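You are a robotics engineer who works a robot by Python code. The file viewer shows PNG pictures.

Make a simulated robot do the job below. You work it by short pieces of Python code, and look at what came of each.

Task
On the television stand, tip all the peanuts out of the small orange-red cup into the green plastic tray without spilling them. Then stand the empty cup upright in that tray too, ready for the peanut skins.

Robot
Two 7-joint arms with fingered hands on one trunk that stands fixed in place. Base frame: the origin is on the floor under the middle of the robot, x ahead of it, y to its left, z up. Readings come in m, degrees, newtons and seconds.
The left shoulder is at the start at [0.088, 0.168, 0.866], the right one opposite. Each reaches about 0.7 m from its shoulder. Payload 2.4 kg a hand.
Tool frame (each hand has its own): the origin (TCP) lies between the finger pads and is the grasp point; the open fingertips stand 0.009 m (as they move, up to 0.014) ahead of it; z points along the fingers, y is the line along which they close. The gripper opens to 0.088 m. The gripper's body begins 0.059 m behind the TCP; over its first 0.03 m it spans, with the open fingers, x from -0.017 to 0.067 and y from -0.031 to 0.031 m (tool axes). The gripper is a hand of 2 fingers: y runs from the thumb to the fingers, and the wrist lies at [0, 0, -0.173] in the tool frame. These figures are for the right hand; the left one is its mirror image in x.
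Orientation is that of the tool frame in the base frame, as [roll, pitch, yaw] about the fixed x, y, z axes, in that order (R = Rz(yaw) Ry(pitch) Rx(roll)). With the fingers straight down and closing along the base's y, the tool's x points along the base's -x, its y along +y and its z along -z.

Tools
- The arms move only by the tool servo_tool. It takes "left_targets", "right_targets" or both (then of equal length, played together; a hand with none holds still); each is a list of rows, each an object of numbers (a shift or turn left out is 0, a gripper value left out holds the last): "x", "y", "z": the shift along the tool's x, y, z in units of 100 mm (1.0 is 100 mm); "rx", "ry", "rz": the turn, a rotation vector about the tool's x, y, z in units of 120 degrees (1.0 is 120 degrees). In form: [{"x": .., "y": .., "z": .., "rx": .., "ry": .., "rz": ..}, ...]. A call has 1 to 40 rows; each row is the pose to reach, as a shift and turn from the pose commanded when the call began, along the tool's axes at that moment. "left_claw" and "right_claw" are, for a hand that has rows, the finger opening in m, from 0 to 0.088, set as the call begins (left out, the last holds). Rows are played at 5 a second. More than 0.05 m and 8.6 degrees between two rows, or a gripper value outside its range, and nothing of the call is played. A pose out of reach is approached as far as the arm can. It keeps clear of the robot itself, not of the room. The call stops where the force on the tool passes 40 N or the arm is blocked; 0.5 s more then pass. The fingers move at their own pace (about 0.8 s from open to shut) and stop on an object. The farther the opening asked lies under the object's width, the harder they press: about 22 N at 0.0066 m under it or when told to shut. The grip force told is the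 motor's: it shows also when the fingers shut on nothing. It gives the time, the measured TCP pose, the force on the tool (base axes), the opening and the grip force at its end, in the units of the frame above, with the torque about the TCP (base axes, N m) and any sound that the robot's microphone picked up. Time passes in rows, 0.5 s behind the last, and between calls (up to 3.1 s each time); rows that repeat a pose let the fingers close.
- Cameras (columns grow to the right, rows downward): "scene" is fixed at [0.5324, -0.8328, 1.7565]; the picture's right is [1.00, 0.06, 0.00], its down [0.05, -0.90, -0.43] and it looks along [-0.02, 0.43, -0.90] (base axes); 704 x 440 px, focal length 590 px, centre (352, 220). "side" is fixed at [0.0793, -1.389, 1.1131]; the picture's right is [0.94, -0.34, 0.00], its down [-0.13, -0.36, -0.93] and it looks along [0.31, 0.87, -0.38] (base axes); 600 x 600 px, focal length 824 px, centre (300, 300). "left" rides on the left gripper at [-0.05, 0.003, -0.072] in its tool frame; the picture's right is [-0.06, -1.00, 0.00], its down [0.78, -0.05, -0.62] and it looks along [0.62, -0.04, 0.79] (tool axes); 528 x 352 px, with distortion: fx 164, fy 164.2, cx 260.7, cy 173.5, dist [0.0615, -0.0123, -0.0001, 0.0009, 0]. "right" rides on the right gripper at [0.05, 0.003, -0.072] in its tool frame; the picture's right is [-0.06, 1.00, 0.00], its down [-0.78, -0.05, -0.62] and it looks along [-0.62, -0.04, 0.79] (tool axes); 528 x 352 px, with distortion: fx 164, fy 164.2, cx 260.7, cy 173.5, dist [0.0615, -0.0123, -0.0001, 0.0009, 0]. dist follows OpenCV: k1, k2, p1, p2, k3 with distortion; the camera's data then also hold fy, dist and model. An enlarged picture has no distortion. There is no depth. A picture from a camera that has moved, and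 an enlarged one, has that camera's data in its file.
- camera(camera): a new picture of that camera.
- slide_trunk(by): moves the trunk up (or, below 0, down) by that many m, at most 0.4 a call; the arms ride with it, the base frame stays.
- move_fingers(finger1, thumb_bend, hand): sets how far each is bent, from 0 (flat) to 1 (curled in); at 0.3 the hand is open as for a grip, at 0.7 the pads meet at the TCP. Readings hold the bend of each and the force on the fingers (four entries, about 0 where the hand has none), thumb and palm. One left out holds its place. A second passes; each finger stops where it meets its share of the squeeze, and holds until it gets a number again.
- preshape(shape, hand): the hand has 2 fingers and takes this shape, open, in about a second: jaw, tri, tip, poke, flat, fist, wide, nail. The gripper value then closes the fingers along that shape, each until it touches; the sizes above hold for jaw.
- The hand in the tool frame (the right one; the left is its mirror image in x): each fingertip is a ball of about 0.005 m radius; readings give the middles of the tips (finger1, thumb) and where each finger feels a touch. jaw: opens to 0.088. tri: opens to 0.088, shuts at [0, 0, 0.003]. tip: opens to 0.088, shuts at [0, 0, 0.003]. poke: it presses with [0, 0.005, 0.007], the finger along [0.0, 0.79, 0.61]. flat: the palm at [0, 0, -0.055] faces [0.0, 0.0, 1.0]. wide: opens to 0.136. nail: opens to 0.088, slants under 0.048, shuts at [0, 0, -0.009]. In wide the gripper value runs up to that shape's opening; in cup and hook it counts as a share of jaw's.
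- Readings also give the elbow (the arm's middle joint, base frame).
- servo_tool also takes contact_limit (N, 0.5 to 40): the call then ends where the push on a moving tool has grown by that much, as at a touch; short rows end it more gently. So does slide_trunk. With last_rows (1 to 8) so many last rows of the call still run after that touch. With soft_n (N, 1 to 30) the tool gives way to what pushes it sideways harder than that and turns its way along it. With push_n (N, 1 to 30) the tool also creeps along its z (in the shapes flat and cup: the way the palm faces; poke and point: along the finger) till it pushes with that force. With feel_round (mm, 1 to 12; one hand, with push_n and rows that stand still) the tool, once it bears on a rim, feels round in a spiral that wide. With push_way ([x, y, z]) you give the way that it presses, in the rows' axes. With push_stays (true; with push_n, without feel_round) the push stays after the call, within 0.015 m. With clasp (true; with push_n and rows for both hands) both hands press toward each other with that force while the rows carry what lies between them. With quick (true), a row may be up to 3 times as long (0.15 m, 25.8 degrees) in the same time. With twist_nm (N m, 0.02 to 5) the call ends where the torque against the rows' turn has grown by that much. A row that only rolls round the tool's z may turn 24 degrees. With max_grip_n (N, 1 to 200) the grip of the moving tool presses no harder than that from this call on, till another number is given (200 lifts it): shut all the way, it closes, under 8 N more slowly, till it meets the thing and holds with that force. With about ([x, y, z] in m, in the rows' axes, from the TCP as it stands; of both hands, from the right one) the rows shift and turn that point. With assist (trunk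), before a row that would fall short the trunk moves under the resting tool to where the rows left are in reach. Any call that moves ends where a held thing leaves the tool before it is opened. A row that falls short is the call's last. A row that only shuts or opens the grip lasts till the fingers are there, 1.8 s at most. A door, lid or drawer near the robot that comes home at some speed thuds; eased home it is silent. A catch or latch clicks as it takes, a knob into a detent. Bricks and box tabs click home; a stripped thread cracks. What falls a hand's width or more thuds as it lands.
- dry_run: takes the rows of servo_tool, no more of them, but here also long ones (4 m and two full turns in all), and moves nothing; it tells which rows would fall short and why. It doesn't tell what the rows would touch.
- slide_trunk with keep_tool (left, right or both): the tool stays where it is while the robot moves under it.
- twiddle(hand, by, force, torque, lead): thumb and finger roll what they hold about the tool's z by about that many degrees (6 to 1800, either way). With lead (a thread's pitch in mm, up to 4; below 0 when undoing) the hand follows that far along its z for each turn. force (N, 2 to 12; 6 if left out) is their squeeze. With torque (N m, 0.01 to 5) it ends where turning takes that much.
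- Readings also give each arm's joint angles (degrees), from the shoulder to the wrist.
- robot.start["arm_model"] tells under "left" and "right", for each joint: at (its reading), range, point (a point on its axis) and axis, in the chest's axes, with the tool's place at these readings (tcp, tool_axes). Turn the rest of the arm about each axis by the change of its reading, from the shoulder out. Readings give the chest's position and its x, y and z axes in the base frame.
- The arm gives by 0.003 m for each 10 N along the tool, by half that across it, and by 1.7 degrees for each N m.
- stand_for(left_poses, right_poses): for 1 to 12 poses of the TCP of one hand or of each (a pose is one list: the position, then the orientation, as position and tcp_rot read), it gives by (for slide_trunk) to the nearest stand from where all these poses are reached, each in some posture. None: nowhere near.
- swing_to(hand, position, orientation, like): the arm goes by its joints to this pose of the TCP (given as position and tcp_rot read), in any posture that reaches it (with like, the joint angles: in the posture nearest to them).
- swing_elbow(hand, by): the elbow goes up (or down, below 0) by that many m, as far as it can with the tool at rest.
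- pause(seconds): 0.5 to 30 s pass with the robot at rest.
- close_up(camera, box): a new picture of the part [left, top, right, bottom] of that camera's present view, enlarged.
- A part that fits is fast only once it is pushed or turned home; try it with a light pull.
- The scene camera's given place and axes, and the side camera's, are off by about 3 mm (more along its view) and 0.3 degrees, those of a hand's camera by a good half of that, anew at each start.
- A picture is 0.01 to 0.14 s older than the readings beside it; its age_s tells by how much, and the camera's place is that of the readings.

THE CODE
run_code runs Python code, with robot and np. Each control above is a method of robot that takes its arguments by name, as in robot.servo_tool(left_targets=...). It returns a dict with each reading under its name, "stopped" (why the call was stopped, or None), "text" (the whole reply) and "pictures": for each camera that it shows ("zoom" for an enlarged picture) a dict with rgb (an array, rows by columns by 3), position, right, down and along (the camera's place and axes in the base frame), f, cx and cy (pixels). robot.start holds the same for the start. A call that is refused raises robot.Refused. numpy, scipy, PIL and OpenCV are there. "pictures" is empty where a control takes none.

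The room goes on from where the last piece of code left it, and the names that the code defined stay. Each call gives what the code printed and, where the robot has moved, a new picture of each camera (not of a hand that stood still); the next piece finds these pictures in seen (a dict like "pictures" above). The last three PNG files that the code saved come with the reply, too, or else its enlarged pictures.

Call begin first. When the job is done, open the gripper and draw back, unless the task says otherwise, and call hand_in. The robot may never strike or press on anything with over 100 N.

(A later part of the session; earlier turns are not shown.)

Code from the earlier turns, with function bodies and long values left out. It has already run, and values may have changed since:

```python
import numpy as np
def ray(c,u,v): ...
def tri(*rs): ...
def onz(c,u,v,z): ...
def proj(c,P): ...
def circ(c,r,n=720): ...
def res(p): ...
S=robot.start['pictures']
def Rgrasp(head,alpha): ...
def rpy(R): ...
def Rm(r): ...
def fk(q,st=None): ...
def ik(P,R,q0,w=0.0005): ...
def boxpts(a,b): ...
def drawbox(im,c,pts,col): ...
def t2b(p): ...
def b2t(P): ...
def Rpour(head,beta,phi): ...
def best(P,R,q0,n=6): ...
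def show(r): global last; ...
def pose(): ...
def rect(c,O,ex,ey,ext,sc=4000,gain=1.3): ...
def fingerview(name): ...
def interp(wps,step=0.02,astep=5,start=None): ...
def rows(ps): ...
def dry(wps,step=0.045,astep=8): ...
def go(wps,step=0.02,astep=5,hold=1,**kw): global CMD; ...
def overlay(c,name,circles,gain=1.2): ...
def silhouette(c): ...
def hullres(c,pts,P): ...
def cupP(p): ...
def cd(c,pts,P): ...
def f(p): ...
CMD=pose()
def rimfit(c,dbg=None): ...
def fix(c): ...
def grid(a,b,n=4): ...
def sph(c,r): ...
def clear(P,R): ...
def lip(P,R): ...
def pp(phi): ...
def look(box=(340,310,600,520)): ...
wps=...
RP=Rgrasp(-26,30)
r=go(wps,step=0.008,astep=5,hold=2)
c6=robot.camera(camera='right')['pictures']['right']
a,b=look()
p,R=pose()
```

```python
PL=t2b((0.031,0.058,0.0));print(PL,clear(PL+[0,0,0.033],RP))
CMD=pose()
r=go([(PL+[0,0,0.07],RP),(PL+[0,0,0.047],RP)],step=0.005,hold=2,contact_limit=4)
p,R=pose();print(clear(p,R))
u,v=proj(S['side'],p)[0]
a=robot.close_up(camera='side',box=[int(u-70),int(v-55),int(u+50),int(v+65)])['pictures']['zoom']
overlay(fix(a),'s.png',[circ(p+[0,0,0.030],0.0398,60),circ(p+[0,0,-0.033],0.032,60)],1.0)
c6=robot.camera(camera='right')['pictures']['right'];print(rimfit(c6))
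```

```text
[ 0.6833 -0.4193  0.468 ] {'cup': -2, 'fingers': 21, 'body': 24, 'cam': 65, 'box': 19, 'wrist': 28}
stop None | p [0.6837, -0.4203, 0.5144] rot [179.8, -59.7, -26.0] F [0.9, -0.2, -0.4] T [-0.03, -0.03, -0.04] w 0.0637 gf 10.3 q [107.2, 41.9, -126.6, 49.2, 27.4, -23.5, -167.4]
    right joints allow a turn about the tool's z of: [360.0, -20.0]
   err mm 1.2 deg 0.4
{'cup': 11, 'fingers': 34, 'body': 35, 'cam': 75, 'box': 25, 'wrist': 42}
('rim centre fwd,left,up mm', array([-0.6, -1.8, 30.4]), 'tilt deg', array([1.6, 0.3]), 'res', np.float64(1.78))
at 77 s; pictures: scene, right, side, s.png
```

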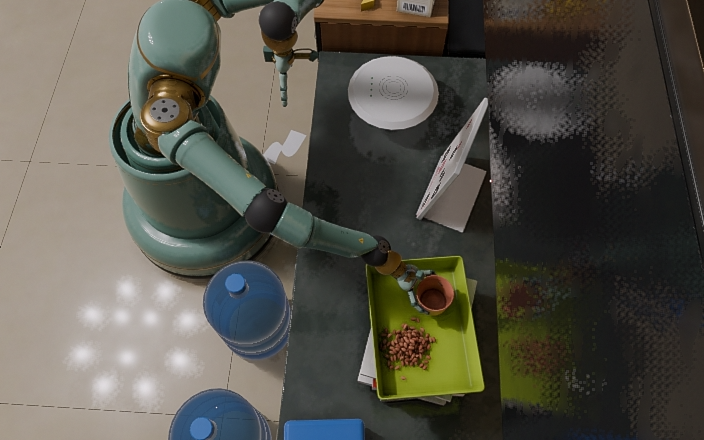

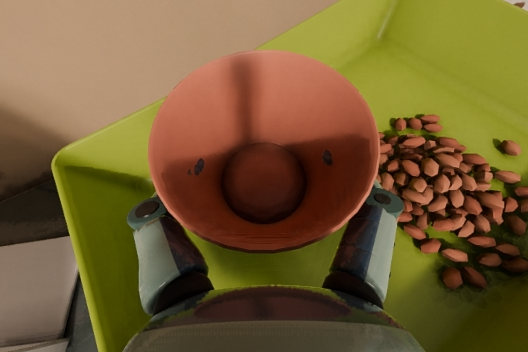

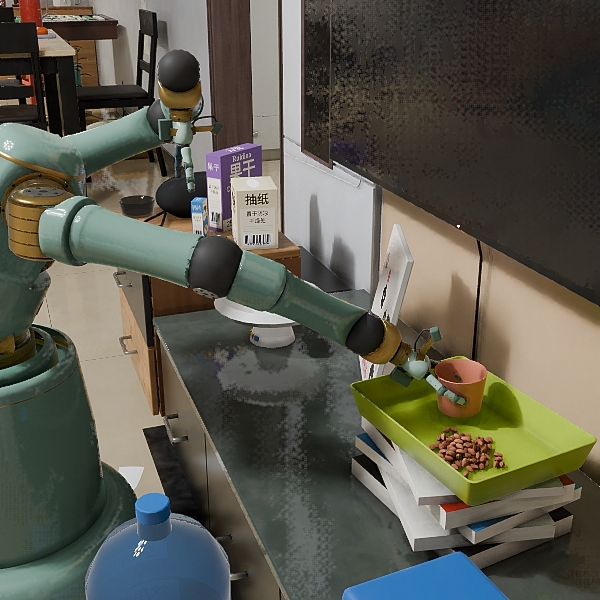

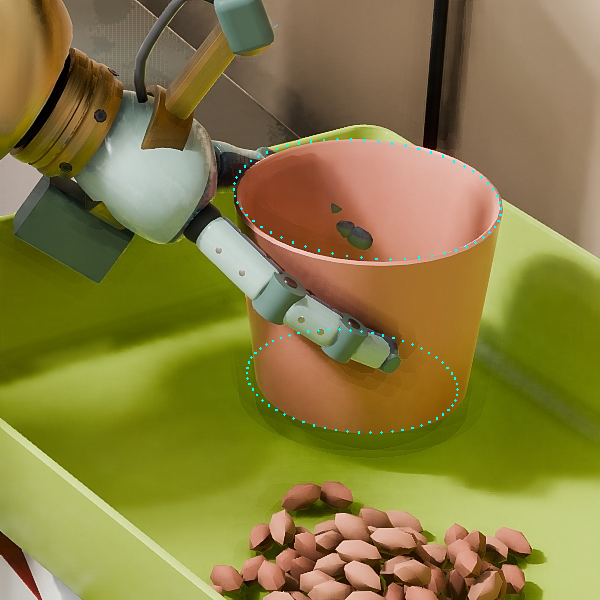

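```python
RP=Rgrasp(-26,32)
r=go([(PL+[0,0,0.044],RP)],step=0.003,astep=1,hold=1)
r=go([(PL+[0,0,0.026],RP)],step=0.0012,hold=1,contact_limit=2.5)
r=robot.pause(seconds=1.0);show(r);print(r['right_mean force'])
p,R=pose();u,v=proj(S['side'],p)[0]
a=robot.close_up(camera='side',box=[int(u-70),int(v-55),int(u+50),int(v+65)])['pictures']['zoom']
```

```text
stop None | p [0.6835, -0.4186, 0.5125] rot [180.0, -58.2, -26.1] F [-0.8, 0.0, -0.6] T [-0.02, 0.03, -0.02] w 0.0637 gf 10.0 q [107.8, 40.8, -128.8, 47.7, 33.6, -21.9, -171.2]
    right joints allow a turn about the tool's z of: [360.0, -10.0]
   err mm 0.9 deg 0.2
stop stopped in row 13 (right hand): the force on the tool changed by as much as was asked; the commanded pose now lies on the row's line, as far along as the tool got | p [0.6839, -0.4192, 0.4991] rot [179.9, -58.2, -26.0] F [0.0, 0.4, 0.6] T [-0.06, 0.01, -0.06] w 0.0633 gf 9.9 q [105.3, 39.4, -128.1, 44.4, 32.7, -20.4, -170.1]
    right joints allow a turn about the tool's z of: [360.0, -20.0]
    stopped in row 13 (right hand): the force on the tool changed by as much as was asked; the commanded pose now lies on the row's line, as far along as the tool got
   err mm 5.1 deg 0.2
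stop None | p [0.6848, -0.4206, 0.4997] rot [179.9, -58.2, -26.1] F [1.9, 0.3, 2.1] T [-0.06, 0.01, 0.01] w 0.0633 gf 10.3 q [105.3, 39.8, -127.9, 44.8, 32.1, -20.6, -169.8]
[0.08, 0.11, 0.58]
at 82 s; pictures: scene, right, side, 105_zoom.png
```

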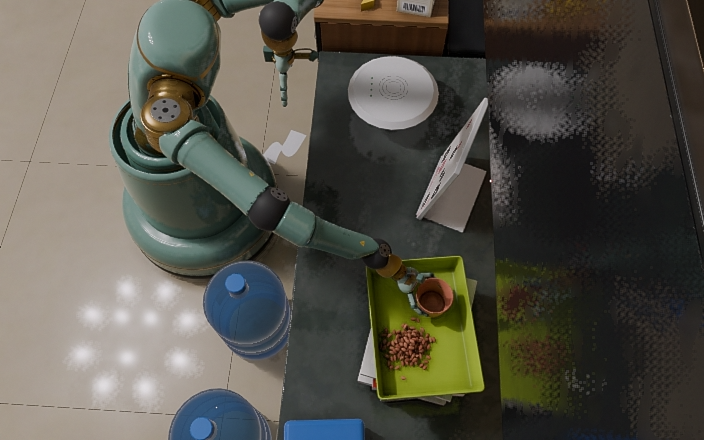

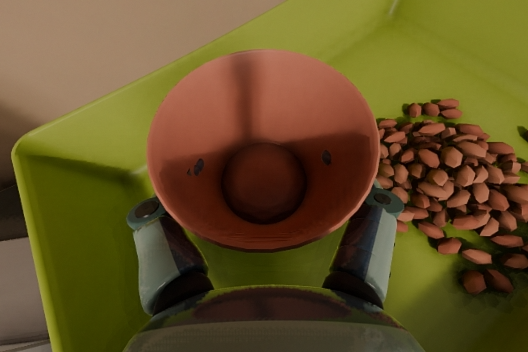

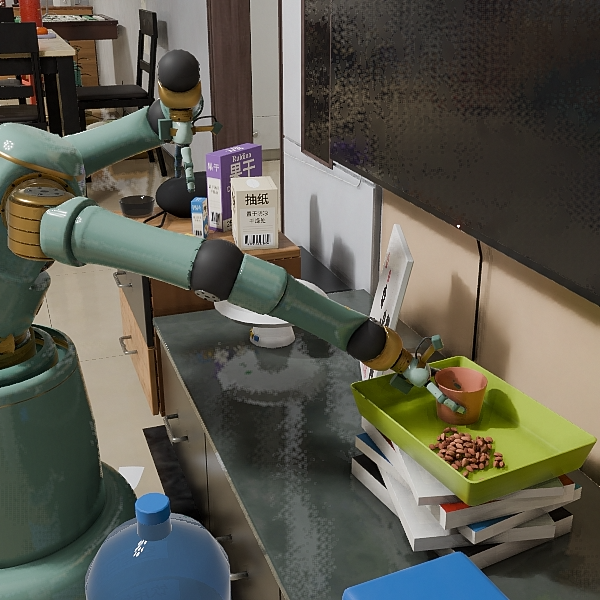

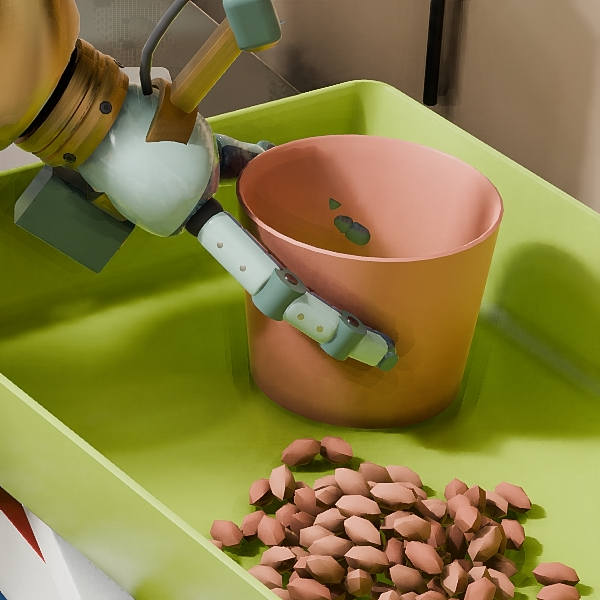

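```python
r=robot.servo_tool(right_targets=[{'x':0}]*3,right_claw=0.082);show(r)
r=robot.servo_tool(right_targets=[{'x':0}]*3,right_claw=0.108);show(r);print(r['right_finger forces'])
a=robot.close_up(camera='side',box=[int(u-70),int(v-55),int(u+50),int(v+65)])['pictures']['zoom']
CMD=pose();p,R=CMD
wps=[(p-0.03*R[:,2]+[0,0,0.008],R),(p-0.075*R[:,2]+[0,0,0.025],Rgrasp(-28,30)),(np.array([0.52,-0.35,0.61]),Rgrasp(-35,22))]
print([min(v for k,v in clear(*a).items() if k!='cup') for a in interp(wps,0.015,8,CMD)])
dry(wps)
```

```text
stop None | p [0.6848, -0.4207, 0.4994] rot [-179.9, -58.2, -26.2] F [0.4, -0.3, -0.2] T [0.0, 0.01, 0.01] w 0.0814 gf 0.1 q [105.3, 39.8, -127.9, 44.8, 32.1, -20.5, -169.7]
    right joints allow a turn about the tool's z of: [360.0, -20.0]
stop None | p [0.6848, -0.4207, 0.4994] rot [-179.9, -58.2, -26.2] F [0.0, 1.0, 0.2] T [0.06, 0.0, -0.03] w 0.1084 gf 0.1 q [105.3, 39.8, -127.9, 44.8, 32.1, -20.5, -169.7]
    right joints allow a turn about the tool's z of: [360.0, -20.0]
[0.0, 0.1, 0.0, 0.1, 0.0, 0.0]
[20, 21, 22, 25, 29, 36, 43, 46, 50, 55, 60, 65, 70, 76, 81, 88]
6 every row is in reach
right fingertips at the last pose, as now bent (base frame): [[0.483, -0.396, 0.612], [0.552, -0.299, 0.611]]
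at 85 s; pictures: scene, right, side, 109_zoom.png
```

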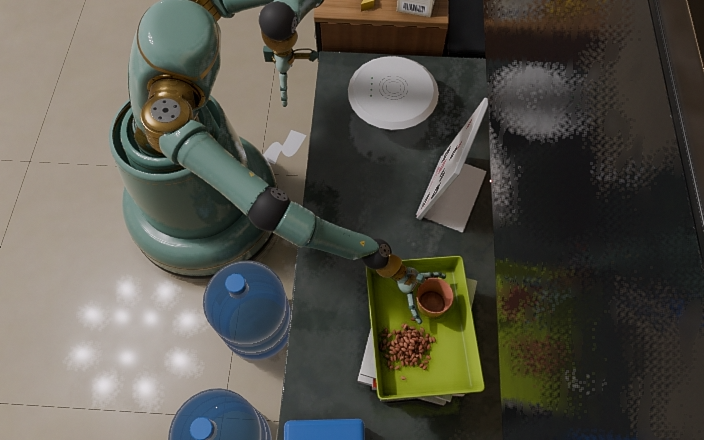

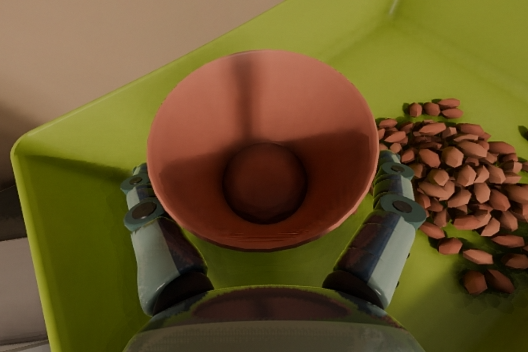

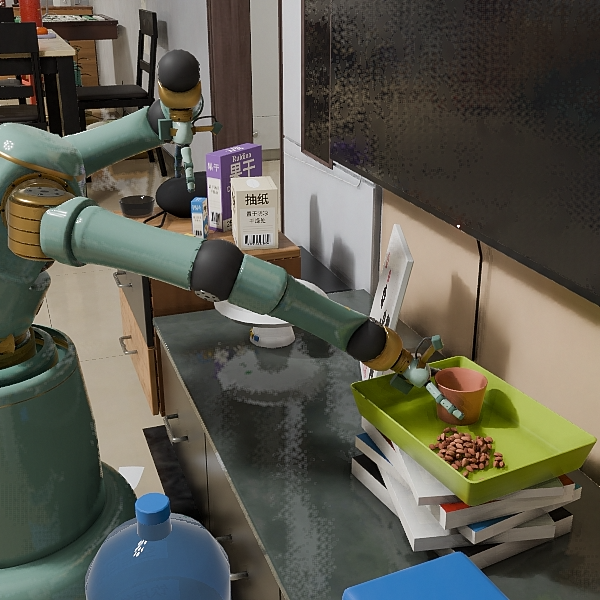

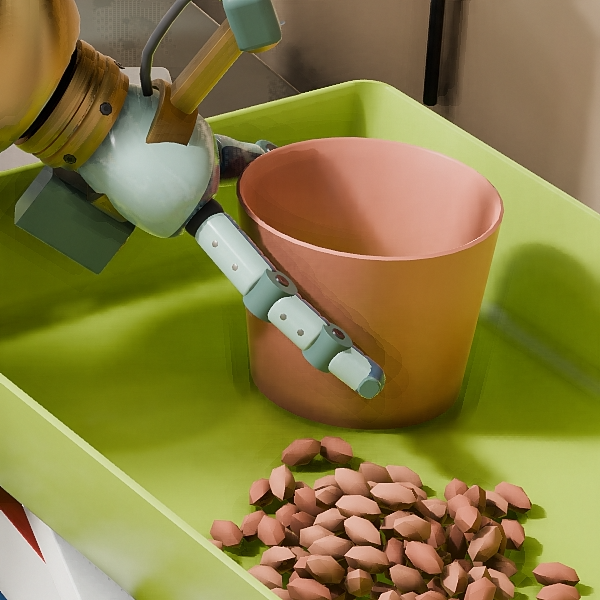

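```python
r=go(wps[:2],step=0.006,hold=1,contact_limit=4)
if not r['stopped']:
    r=go(wps[2:]+[(np.array([0.47,-0.34,0.61]),Rgrasp(-35,20))],step=0.02,hold=1)
a=robot.close_up(camera='side',box=[330,320,600,590])['pictures']['zoom']
b=robot.close_up(camera='scene',box=[310,240,590,415])['pictures']['zoom']
c=robot.close_up(camera='right',box=[110,10,410,210])['pictures']['zoom']
```

```text
stop None | p [0.6254, -0.3913, 0.5631] rot [179.2, -59.8, -27.5] F [-0.2, -0.2, -0.4] T [-0.02, 0.01, -0.04] w 0.1084 gf 0.1 q [121.1, 57.8, -127.0, 85.5, 22.4, -45.2, -167.7]
    right joints allow a turn about the tool's z of: [360.0, -10.0]
   err mm 2.7 deg 0.5
stop None | p [0.4702, -0.3392, 0.6116] rot [179.5, -69.5, -34.4] F [-0.3, 0.0, -1.0] T [0.01, -0.01, 0.0] w 0.1084 gf 0.1 q [124.4, 79.4, -126.8, 135.3, 3.2, -86.3, -161.3]
    right joints allow a turn about the tool's z of: [340.0, -10.0]
   err mm 1.8 deg 0.5
at 92 s; pictures: scene, right, side, 114_zoom.png, 115_zoom.png, 116_zoom.png
```

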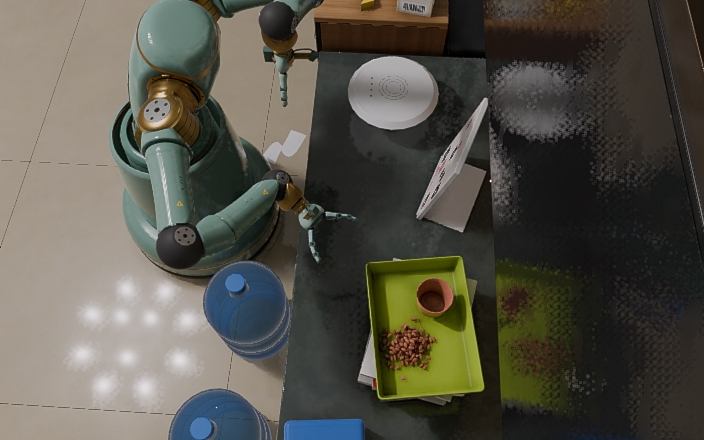

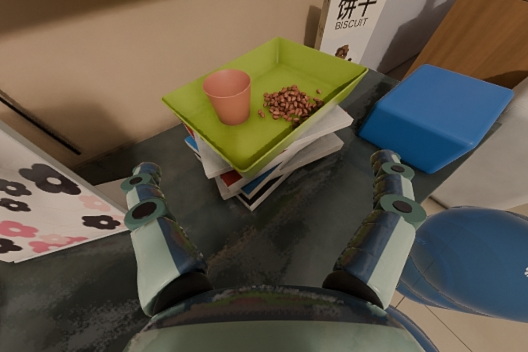

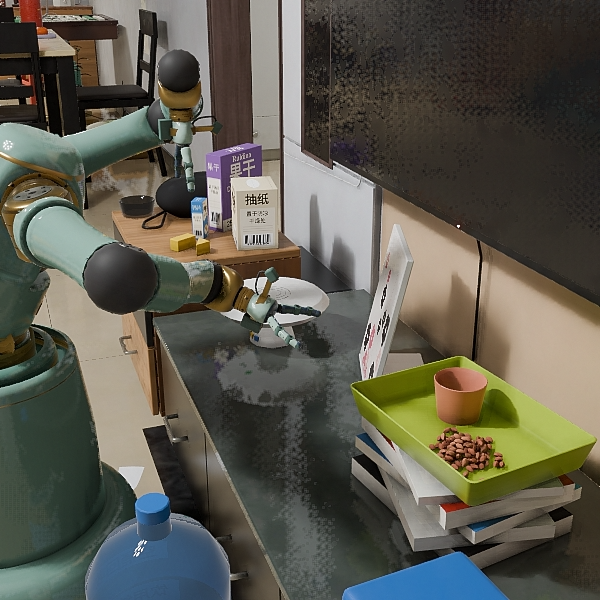

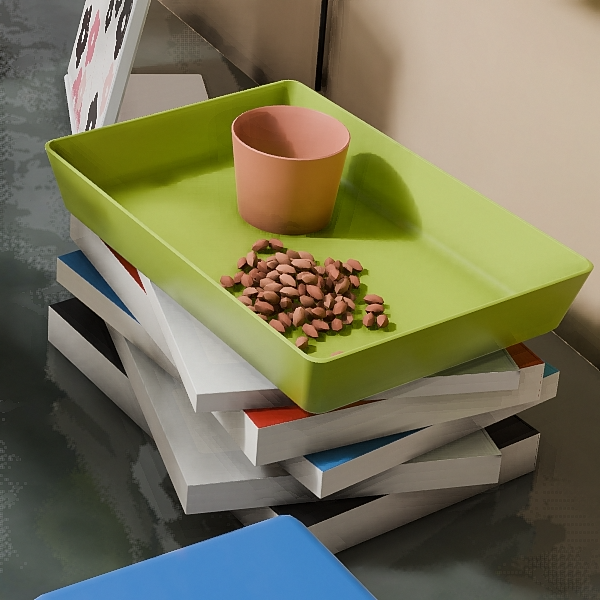

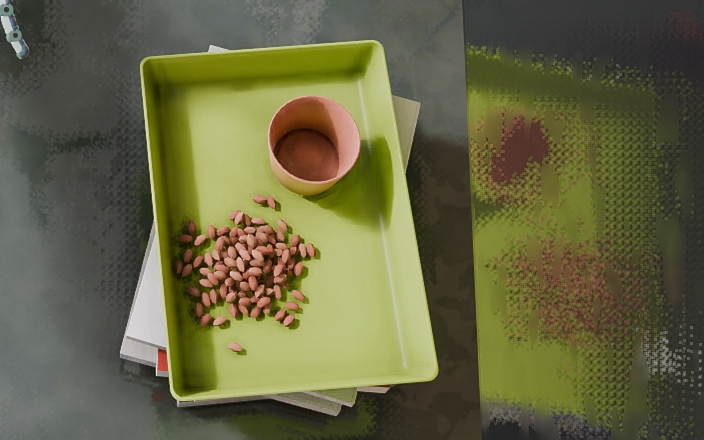

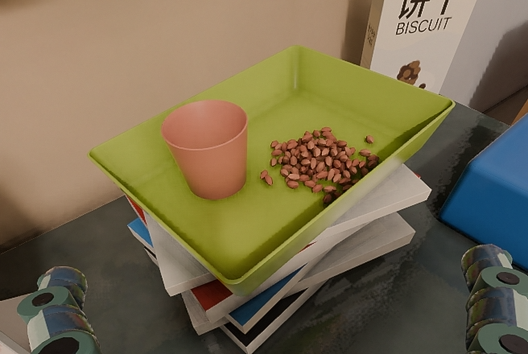

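Request:
hand_in()

```text
Handed in.
```

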